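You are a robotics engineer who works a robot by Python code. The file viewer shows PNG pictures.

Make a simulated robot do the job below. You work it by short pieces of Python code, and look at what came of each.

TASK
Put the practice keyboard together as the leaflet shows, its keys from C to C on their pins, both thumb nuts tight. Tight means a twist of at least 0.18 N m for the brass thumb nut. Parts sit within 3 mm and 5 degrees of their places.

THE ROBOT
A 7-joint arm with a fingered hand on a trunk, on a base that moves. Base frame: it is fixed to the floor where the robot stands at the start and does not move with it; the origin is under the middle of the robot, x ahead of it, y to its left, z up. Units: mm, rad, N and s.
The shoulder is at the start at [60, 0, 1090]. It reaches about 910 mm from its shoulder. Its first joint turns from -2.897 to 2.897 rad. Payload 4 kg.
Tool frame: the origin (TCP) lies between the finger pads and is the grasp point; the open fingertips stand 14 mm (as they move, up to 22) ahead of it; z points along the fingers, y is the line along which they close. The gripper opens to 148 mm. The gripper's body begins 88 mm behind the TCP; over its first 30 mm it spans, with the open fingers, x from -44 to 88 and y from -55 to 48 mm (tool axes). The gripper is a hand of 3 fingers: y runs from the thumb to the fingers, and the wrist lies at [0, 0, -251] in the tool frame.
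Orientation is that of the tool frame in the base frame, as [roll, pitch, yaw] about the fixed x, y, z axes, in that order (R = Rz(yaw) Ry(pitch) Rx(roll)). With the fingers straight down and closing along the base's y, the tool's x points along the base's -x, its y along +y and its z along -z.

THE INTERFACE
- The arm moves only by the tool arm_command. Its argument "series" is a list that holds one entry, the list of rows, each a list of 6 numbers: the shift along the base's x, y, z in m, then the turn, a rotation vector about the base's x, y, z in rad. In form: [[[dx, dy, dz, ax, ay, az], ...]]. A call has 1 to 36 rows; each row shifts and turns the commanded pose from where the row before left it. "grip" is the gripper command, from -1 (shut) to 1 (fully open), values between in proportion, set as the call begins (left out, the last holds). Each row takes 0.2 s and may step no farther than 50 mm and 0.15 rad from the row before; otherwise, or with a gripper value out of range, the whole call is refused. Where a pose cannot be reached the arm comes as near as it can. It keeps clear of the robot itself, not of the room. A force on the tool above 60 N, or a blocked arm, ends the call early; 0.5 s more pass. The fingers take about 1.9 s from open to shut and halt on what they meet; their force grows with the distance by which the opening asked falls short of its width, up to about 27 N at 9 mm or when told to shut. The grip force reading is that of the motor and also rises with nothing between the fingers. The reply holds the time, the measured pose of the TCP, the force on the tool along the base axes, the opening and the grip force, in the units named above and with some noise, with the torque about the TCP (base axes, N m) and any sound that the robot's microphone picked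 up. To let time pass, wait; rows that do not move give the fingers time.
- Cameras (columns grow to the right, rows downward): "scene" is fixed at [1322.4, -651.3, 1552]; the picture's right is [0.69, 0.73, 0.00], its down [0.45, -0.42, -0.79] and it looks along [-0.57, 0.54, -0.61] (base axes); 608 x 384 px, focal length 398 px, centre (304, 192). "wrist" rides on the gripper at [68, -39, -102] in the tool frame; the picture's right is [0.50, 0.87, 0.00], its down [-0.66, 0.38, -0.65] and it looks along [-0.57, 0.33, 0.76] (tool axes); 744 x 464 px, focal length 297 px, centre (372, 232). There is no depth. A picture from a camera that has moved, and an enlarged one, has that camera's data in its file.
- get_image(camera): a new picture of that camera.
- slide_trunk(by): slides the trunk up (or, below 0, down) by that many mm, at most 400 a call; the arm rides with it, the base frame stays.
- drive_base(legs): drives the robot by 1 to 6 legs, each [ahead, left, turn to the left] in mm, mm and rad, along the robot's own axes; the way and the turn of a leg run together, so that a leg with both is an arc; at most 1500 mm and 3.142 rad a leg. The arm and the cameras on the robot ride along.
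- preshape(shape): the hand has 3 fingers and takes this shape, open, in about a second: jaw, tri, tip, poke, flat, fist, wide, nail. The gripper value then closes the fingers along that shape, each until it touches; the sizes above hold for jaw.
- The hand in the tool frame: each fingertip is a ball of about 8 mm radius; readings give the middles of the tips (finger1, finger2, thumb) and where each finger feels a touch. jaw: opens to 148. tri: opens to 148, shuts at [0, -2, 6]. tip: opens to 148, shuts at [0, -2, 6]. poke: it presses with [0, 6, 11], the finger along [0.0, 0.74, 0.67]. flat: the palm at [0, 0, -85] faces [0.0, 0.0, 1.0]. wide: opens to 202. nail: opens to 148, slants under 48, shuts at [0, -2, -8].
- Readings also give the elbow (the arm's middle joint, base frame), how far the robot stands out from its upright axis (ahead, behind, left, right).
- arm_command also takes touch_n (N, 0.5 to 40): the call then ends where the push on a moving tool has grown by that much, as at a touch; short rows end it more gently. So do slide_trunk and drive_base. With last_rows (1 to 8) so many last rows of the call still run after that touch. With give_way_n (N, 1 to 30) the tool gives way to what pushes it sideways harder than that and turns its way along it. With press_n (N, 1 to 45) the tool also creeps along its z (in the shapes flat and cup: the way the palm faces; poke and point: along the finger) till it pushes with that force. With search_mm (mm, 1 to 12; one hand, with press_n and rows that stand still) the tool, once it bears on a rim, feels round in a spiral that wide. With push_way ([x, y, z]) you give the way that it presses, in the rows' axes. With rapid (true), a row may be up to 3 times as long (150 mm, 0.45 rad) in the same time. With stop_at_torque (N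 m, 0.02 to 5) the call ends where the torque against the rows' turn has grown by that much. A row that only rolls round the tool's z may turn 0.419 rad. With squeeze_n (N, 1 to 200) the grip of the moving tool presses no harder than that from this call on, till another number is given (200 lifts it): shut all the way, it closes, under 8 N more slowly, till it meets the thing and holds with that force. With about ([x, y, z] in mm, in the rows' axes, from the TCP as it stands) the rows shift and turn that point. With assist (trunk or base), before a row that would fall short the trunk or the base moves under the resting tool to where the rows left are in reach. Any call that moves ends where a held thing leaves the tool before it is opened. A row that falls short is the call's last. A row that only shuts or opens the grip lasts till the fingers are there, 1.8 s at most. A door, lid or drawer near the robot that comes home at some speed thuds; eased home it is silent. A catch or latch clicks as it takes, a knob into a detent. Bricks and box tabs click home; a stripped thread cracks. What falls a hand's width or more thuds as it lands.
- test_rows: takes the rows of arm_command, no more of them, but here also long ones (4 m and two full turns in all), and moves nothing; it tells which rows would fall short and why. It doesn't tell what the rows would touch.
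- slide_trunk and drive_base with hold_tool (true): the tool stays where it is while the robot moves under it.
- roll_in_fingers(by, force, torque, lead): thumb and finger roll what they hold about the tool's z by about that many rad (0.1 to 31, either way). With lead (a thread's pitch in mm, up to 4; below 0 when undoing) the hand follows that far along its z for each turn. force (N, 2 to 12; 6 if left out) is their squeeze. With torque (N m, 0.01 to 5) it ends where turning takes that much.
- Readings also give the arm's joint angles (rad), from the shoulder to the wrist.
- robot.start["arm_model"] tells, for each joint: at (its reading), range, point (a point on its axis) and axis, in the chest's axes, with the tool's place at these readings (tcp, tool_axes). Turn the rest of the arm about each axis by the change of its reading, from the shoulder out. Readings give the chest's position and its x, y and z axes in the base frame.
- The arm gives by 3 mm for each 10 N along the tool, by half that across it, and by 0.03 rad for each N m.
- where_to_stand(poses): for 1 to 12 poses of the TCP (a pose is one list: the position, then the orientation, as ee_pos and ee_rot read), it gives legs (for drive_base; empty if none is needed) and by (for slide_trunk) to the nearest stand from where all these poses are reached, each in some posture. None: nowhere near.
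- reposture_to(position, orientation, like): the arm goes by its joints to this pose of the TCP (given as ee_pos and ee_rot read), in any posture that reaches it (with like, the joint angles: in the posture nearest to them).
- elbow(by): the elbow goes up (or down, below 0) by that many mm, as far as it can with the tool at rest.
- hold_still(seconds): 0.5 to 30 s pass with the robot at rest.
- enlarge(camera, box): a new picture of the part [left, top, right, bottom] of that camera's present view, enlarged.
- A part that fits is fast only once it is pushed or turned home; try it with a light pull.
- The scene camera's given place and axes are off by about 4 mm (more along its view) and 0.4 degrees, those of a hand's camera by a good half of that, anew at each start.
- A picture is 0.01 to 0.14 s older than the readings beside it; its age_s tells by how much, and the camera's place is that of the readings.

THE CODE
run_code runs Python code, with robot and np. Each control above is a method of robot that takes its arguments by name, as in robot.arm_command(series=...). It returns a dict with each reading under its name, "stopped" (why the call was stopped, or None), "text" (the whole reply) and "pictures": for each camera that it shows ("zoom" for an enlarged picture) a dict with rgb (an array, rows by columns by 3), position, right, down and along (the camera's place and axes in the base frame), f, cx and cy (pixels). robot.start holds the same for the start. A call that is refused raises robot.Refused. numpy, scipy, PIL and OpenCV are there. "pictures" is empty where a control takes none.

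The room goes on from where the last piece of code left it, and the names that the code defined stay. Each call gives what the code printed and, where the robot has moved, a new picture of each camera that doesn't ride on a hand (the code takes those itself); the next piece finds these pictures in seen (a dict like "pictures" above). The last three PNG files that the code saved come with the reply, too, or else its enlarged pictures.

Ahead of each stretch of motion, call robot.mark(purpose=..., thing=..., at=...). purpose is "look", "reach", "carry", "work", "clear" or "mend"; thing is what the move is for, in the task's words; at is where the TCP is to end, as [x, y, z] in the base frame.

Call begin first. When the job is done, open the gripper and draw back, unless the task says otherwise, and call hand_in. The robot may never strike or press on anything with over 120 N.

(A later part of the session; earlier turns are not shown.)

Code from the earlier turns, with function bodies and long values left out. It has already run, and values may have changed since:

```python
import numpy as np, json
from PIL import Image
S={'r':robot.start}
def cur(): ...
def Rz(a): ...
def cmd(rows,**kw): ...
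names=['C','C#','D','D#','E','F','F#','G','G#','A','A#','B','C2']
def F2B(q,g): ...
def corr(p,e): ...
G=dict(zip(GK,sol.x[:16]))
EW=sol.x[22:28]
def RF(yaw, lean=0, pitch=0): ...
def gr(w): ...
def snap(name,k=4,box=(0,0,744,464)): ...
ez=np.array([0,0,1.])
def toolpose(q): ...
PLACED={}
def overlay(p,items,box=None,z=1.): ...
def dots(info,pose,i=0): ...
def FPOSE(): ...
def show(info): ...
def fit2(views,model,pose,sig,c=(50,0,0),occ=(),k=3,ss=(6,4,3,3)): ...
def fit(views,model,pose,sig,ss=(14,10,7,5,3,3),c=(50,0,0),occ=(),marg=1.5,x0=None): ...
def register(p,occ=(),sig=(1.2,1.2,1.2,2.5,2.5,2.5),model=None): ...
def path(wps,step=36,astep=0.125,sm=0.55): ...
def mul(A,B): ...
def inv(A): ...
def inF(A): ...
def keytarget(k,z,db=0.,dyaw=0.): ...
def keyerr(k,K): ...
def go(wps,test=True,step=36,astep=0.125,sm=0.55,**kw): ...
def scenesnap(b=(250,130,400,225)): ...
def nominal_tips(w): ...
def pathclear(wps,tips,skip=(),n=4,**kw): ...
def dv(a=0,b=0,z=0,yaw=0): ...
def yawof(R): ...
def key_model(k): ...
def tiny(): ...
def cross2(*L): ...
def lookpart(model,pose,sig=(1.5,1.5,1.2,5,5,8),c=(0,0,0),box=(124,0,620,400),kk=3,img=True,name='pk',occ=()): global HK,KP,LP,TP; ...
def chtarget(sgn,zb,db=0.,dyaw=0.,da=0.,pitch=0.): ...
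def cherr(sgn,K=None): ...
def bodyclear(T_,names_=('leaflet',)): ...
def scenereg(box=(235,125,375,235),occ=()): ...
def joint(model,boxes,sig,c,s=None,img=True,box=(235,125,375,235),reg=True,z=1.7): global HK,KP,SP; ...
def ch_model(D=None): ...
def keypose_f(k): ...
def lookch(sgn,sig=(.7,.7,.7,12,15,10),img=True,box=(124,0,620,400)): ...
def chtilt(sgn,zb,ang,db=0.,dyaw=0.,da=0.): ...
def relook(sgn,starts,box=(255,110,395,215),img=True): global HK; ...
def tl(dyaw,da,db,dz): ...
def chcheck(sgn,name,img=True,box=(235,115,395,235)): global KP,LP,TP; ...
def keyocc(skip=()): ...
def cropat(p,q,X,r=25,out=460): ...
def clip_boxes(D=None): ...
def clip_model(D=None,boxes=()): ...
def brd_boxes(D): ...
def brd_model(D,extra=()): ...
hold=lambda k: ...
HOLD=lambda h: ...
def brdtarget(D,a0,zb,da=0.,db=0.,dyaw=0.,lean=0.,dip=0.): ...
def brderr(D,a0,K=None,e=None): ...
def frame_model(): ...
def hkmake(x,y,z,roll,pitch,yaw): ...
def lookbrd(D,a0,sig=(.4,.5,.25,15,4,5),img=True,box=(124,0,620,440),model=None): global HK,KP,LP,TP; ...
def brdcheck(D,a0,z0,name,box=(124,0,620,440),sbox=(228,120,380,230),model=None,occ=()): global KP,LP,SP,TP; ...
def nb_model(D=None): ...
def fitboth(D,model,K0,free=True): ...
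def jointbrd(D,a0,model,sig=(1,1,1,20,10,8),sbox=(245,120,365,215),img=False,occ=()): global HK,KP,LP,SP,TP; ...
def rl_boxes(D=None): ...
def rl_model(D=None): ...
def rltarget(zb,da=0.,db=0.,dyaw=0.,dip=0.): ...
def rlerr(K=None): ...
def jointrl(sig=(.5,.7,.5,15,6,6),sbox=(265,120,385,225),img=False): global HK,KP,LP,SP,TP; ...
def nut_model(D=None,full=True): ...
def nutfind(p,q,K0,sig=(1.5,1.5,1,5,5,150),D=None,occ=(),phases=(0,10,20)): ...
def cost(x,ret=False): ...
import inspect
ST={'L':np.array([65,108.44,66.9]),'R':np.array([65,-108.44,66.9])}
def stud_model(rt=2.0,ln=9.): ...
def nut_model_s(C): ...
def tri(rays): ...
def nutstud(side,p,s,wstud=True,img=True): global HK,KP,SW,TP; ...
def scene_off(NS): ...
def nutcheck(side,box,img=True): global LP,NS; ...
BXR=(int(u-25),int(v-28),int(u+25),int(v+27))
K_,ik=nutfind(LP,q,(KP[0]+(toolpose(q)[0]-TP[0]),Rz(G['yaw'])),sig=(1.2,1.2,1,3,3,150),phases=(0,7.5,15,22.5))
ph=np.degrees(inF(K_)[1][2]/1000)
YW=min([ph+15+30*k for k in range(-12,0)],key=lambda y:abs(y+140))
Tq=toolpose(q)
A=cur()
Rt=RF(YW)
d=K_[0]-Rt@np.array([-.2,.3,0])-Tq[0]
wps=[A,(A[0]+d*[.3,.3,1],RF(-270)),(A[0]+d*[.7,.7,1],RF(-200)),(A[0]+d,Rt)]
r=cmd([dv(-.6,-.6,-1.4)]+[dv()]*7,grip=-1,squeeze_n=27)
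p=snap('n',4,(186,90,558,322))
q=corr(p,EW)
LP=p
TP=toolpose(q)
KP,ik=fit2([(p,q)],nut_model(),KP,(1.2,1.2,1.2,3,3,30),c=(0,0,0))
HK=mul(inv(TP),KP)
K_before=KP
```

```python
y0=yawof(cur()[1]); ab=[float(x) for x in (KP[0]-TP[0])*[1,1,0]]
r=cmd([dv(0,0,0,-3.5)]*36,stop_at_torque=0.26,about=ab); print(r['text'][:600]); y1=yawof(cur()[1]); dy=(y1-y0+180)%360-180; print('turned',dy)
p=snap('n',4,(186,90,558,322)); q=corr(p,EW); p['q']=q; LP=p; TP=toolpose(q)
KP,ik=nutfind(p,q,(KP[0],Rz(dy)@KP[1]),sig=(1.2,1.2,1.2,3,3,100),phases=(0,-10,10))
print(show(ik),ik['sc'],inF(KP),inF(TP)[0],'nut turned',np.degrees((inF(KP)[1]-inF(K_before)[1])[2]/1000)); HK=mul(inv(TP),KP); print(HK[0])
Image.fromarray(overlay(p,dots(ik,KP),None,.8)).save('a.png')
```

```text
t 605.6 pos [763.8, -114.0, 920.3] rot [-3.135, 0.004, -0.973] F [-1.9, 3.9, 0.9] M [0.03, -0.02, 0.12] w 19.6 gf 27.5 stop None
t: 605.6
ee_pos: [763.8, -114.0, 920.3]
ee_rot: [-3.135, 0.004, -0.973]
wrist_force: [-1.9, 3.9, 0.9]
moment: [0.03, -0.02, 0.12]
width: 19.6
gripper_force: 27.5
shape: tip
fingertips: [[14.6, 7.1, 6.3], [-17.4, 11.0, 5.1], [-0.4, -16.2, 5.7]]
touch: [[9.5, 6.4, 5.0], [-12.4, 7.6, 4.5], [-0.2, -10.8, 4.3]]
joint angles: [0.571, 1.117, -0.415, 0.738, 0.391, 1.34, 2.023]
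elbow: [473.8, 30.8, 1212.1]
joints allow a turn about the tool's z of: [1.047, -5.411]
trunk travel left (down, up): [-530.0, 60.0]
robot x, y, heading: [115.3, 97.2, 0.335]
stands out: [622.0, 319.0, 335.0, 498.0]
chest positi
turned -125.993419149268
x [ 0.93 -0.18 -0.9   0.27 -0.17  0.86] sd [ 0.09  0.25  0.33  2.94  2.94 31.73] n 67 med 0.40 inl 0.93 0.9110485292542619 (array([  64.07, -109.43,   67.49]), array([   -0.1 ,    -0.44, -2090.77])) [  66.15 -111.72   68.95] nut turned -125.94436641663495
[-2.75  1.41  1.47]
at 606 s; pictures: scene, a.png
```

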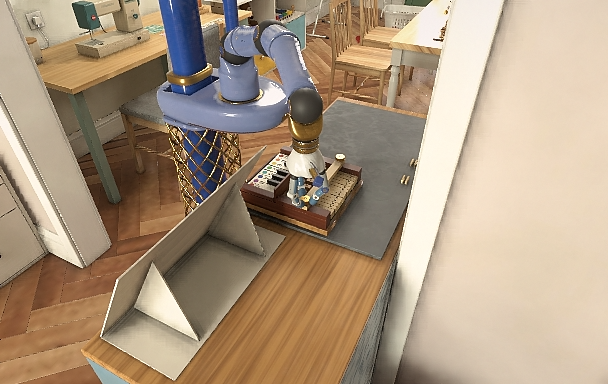

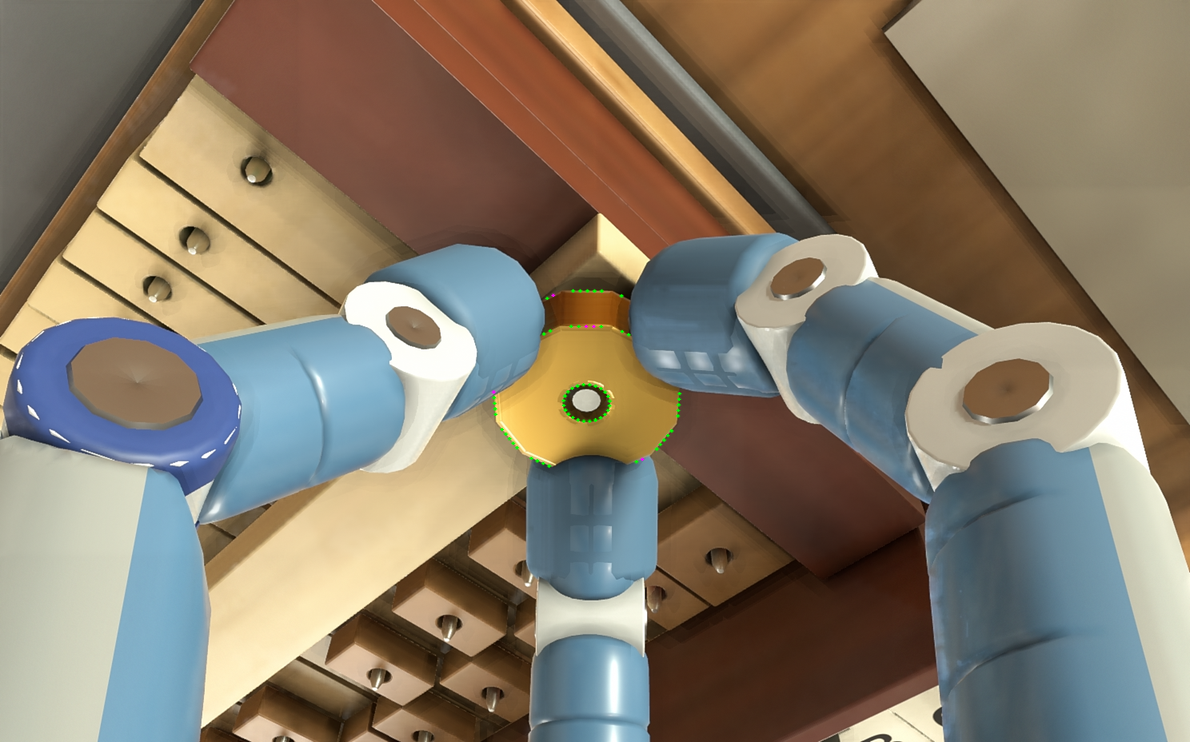

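```python
y0=yawof(cur()[1]); ab=[float(x) for x in (KP[0]-TP[0])*[1,1,0]]; K_before=KP
r=cmd([dv(0,0,0,-2.0)]*22,stop_at_torque=0.17,about=ab); print(r['text'][:600]); y1=yawof(cur()[1]); dy=(y1-y0+180)%360-180; print('turned',dy)
p=snap('n',4,(186,90,558,322)); q=corr(p,EW); p['q']=q; LP=p; TP=toolpose(q)
KP,ik=nutfind(p,q,(KP[0],Rz(dy)@KP[1]),sig=(1.2,1.2,1.2,3,3,100),phases=(0,-10,10))
print(show(ik),ik['sc'],inF(KP),inF(TP)[0],'nut turned',np.degrees((inF(KP)[1]-inF(K_before)[1])[2]/1000)); HK=mul(inv(TP),KP); print(HK[0])
Image.fromarray(overlay(p,dots(ik,KP),None,.8)).save('a.png')
```

```text
t 610.8 pos [761.7, -115.3, 919.9] rot [-3.139, 0.001, -1.586] F [1.5, 2.8, 0.2] M [0.0, 0.01, 0.28] w 20.3 gf 27.0 stop stopped in row 19: the torque grew by the amount asked; the commanded pose is now the measured one
t: 610.8
ee_pos: [761.7, -115.3, 919.9]
ee_rot: [-3.139, 0.001, -1.586]
wrist_force: [1.5, 2.8, 0.2]
moment: [0.0, 0.01, 0.28]
width: 20.3
gripper_force: 27.0
shape: tip
fingertips: [[14.7, 7.9, 5.2], [-17.4, 11.0, 5.1], [0.2, -15.0, 5.9]]
touch: [[10.4, 8.0, 4.6], [-12.7, 8.0, 5.1], [-0.7, -11.4, 4.9]]
joint angles: [0.539, 1.127, -0.51, 0.747, 0.471, 1.347, 2.608]
elbow: [477.6, 37.6, 1209.4]
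joints allow a turn about the tool's z of: [0.349, -5.934]
trunk travel left (down, up): [-530.0, 60.0]
robot x, y, heading: [115.3, 97.2, 0.335]
stands out: [602.0, 319.0, 335.0, 524.0]
chest position:
turned -35.12231284151949
x [-1.21 -2.15  1.35  0.12 -0.09 26.75] sd [ 0.08  0.24  0.32  2.95  2.95 31.08] n 65 med 0.40 inl 0.92 0.912292745278975 (array([  64.26, -106.96,   68.84]), array([   -0.36,    -0.62, -2677.03])) [  64.89 -110.26   70.27] nut turned -33.58976155728533
[-2.88  1.72  1.43]
at 611 s; pictures: scene, a.png
```

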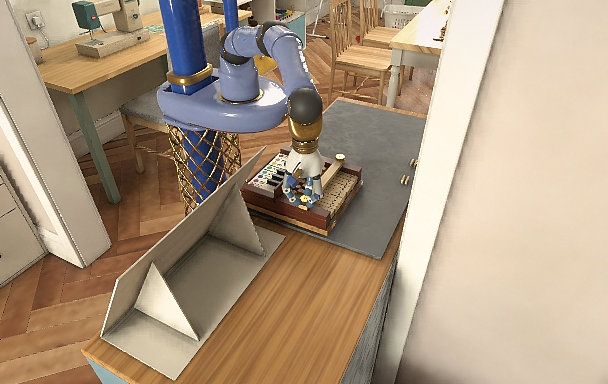

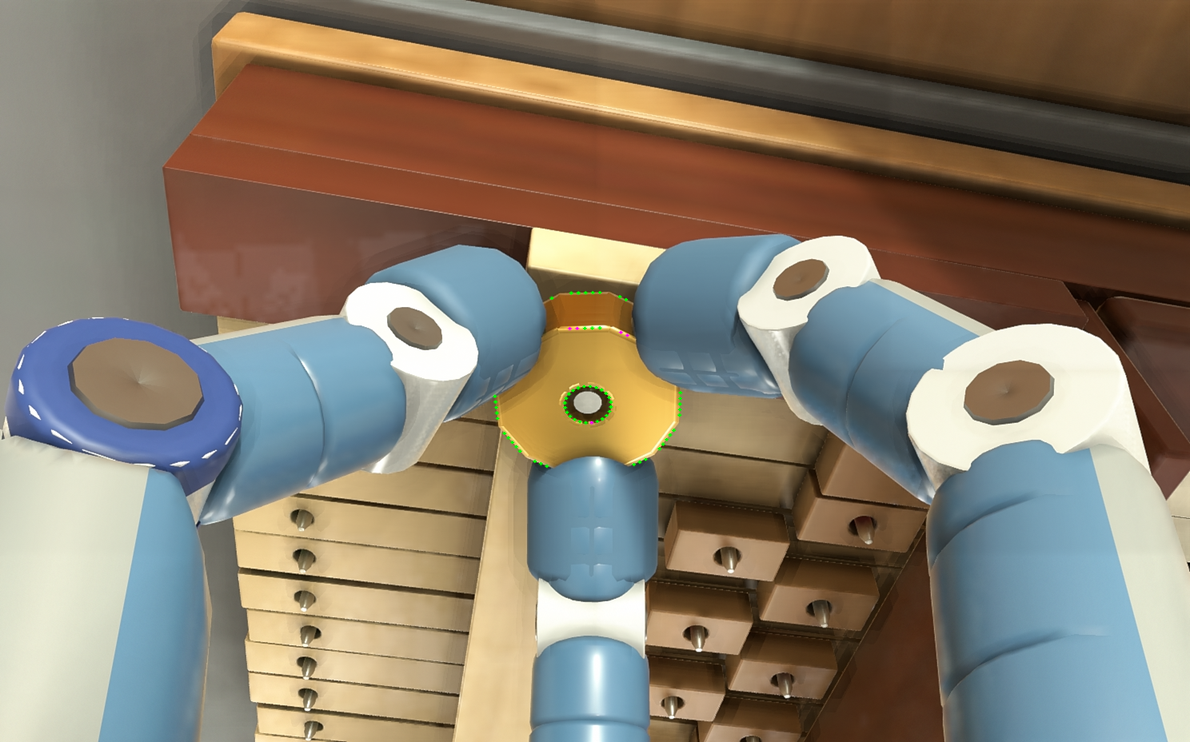

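```python
PLACED['nutR']=[(64.6-13.5,64.6+13.5,-109-13.5,-109+13.5,59,68)]
A=cur(); E=(F2B([20,40,215],G),RF(-215))
wps=[A,(A[0]+ez*30,A[1],14),(F2B([60,-60,150],G),RF(-272)),E]
print(pathclear(wps[1:],nominal_tips(148)),[bodyclear((w[0],w[1])).min().round(1) for w in wps]); t=robot.test_rows(series=[path(wps)])['text']; print(t)
if 'every row' in t:
    robot.mark(purpose='clear',thing='second brass thumb nut',at=[float(x) for x in E[0]])
    r=cmd([dv()]*2,grip=gr(42),squeeze_n=200)
    A=cur(); wps[0]=A; wps[1]=(A[0]+ez*30,A[1],14)
    print(pathclear(wps[:2],nominal_tips(100)))
    r=go(wps,grip=1); print(r['text'])
    p=snap('final',3); LP=p; Image.fromarray(overlay(p,[],None,.66)).save('a.png')
    s=scenesnap((230,135,375,245)); Image.fromarray(overlay(s,[],None,1.6)).save('b.png')
```

```text
[('leaflet/f1', 33.6), ('railP/f2', 34.1), ('nameP/f1', 44.5), ('cheekR/th', 49.1)] [np.float64(23.3), np.float64(32.4), np.float64(59.5), np.float64(164.7)]
every row is in reach
fingertips at the last pose, as now bent (base frame): [[681.0, 0.0, 1061.0], [650.0, 6.0, 1061.0], [674.0, 26.0, 1061.0]]
t 612.1 pos [761.8, -116.7, 920.6] rot [3.141, 0.002, -1.593] F [-1.0, 0.0, -0.5] M [0.0, 0.02, 0.02] w 44.0 gf 0.0 stop None
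[('railP/f2', 3.2), ('cheekR/th', 17.8), ('key A#/f2', 26.6), ('pin A#/f2', 29.7)]
t 615.4 pos [669.5, 11.4, 1064.4] rot [3.141, 0.003, -0.277] F [0.6, -0.1, 0.0] M [0.02, 0.04, 0.05] w 148.2 gf 0.0 stop None
   rows 14 joints [0.323, 0.513, -0.339, 1.37, 0.171, 1.29, 1.515]
t: 615.4
ee_pos: [669.5, 11.4, 1064.4]
ee_rot: [3.141, 0.003, -0.277]
wrist_force: [0.6, -0.1, 0.0]
moment: [0.02, 0.04, 0.05]
width: 148.2
gripper_force: 0.0
shape: tip
fingertips: [[70.5, 42.3, 6.2], [-70.6, 41.0, 5.8], [0.1, -82.6, 6.3]]
joint angles: [0.323, 0.513, -0.339, 1.37, 0.171, 1.29, 1.515]
elbow: [364.6, 108.9, 1370.3]
joints allow a turn about the tool's z of: [1.92, -4.887]
trunk travel left (down, up): [-530.0, 60.0]
robot x, y, heading: [115.3, 97.2, 0.335]
stands out: [605.0, 319.0, 334.0, 354.0]
chest position: [113.5, 99.3, 1094.2]
chest axes: [[0.9442, 0.3295, -0.0001], [-0.3295, 0.9442, -0.0001], [0.0001, 0.0001, 1.0]]
at 615 s; pictures: scene, a.png, b.png
```

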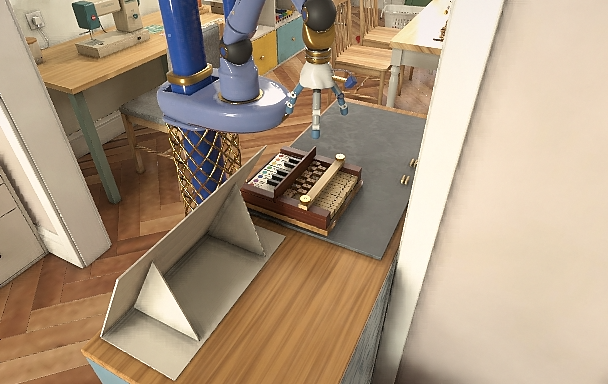

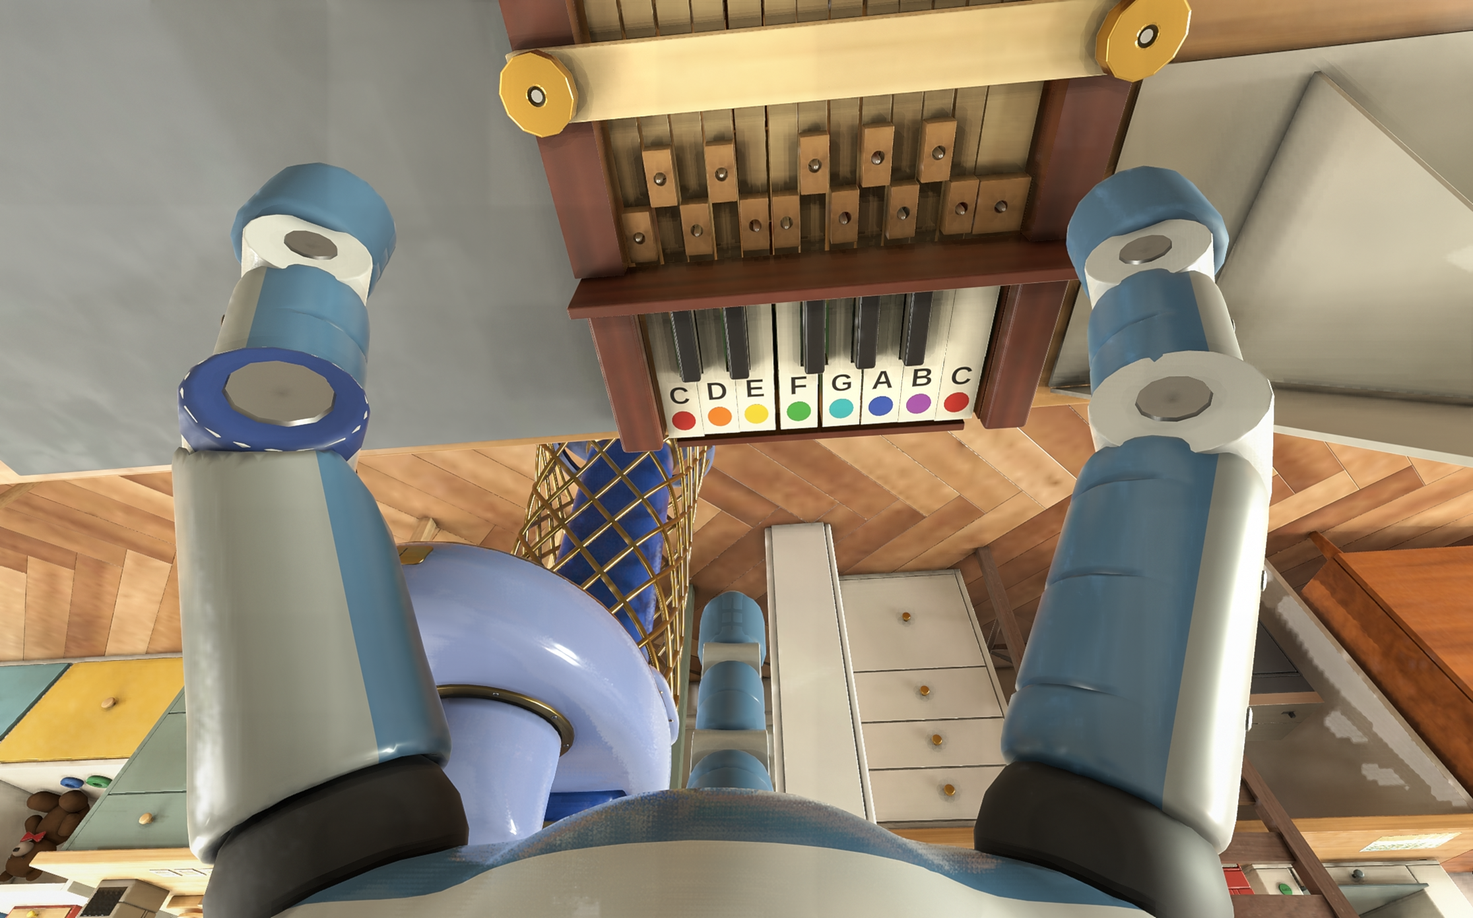

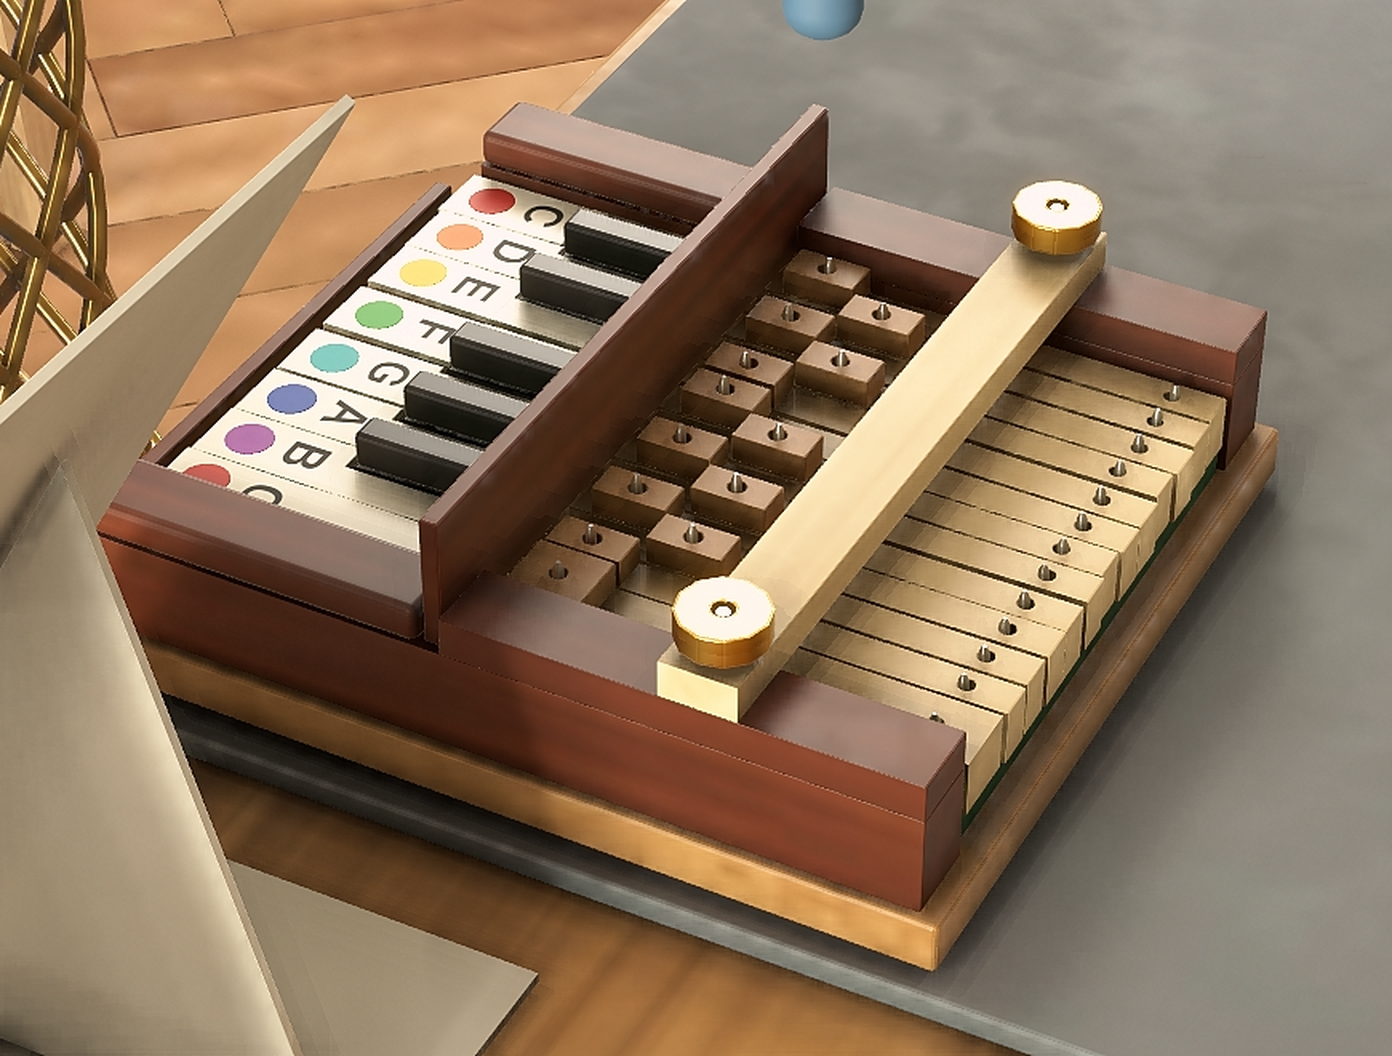

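```python
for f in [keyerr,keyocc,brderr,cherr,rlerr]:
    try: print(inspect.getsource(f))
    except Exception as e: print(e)
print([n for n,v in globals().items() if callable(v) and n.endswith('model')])
q,inf=register(LP); print('wrist frame',show(inf))
s=scenereg((230,135,375,245)); SF=s
for side in 'LR':
    K,i=nutfind(LP,q,(F2B(ST[side]+[0,0,1],G),Rz(G['yaw'])),sig=(1.5,1.5,1.5,10,10,150))
    K2,i2=fit([(LP,q),(s,s['q'])],nut_model(),K,(1.5,1.5,1.5,20,20,50),ss=(4,3,3),c=(0,0,0)); print(side,inF(K2),i2['inl'])
tiny()
```

```text
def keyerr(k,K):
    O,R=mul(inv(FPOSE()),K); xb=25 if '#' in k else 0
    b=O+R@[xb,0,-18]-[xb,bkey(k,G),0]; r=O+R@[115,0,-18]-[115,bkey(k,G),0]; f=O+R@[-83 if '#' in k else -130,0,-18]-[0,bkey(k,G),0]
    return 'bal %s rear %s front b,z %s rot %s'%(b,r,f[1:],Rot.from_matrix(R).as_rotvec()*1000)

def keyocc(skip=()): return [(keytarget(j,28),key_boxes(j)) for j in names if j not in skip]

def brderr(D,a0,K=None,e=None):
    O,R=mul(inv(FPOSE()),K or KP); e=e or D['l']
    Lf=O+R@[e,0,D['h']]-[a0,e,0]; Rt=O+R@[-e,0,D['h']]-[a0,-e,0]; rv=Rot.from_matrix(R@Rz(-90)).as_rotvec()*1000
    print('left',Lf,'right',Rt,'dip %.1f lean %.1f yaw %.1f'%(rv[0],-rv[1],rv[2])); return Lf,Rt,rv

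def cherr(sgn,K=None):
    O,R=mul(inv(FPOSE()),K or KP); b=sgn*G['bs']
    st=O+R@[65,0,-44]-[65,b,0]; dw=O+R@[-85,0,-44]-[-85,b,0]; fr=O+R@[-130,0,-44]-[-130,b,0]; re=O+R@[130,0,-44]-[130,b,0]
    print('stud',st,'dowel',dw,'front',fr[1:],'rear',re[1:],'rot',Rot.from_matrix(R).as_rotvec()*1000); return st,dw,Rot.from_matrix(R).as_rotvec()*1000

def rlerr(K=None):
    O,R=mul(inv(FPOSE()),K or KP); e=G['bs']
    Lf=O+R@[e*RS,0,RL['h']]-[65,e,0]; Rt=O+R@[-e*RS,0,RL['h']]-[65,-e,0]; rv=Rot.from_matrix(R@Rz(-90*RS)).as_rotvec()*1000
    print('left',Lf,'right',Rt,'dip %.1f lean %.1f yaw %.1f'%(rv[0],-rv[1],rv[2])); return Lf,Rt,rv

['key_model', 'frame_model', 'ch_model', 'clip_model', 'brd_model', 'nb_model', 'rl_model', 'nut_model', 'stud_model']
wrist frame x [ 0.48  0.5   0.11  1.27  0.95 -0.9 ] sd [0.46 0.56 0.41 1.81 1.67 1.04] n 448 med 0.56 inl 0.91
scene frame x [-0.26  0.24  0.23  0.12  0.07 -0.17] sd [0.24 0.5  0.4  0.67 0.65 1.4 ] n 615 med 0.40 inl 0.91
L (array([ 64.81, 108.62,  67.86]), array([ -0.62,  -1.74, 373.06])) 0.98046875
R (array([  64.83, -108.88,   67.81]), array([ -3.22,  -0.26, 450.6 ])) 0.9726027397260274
at 615 s; pictures: t.png
```

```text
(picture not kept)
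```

```python
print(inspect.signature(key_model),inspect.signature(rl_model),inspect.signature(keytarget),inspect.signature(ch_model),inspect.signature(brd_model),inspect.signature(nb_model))
big=[(FPOSE(),[b for k in PLACED if k not in names for b in PLACED[k]])]
for k in names:
    try:
        K0=keytarget(k,28)
        K,i=fit([(LP,q),(s,s['q'])],key_model(k),K0,(.7,.7,.7,10,6,8),ss=(5,4,3,3),c=(0,0,0),occ=keyocc((k,))+big)
        print(k,keyerr(k,K),round(i['inl'],2),i['n'])
    except Exception as e: print(k,repr(e))
```

```text
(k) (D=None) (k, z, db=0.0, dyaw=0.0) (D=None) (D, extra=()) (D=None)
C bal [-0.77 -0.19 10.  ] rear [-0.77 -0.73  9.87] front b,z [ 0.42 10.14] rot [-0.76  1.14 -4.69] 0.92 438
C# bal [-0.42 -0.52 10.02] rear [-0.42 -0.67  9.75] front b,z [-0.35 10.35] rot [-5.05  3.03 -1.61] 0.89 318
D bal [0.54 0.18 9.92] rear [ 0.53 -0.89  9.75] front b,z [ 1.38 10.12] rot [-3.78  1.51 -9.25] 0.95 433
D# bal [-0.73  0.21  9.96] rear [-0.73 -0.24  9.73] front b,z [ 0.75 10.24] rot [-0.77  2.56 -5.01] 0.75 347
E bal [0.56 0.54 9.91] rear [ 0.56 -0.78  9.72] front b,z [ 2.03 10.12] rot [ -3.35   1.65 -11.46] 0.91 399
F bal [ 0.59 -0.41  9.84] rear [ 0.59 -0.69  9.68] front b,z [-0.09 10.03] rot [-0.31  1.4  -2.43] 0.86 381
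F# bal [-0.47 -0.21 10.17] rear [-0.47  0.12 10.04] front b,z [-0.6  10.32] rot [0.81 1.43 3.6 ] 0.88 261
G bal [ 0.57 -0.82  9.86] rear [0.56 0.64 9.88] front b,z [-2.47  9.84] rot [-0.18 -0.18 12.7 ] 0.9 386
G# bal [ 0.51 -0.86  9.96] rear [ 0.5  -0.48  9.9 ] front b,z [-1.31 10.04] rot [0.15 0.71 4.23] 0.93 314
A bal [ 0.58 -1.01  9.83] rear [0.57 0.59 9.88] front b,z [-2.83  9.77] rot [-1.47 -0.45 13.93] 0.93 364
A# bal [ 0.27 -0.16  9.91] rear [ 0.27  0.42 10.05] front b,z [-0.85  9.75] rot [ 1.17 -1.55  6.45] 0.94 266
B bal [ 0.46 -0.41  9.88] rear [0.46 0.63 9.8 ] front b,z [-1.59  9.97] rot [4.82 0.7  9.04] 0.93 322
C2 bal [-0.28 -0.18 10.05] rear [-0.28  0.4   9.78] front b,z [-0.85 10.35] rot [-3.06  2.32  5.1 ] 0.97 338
at 615 s; pictures: none, as the robot has not moved
```

Request:
hand_in()

```text
Handed in.
```

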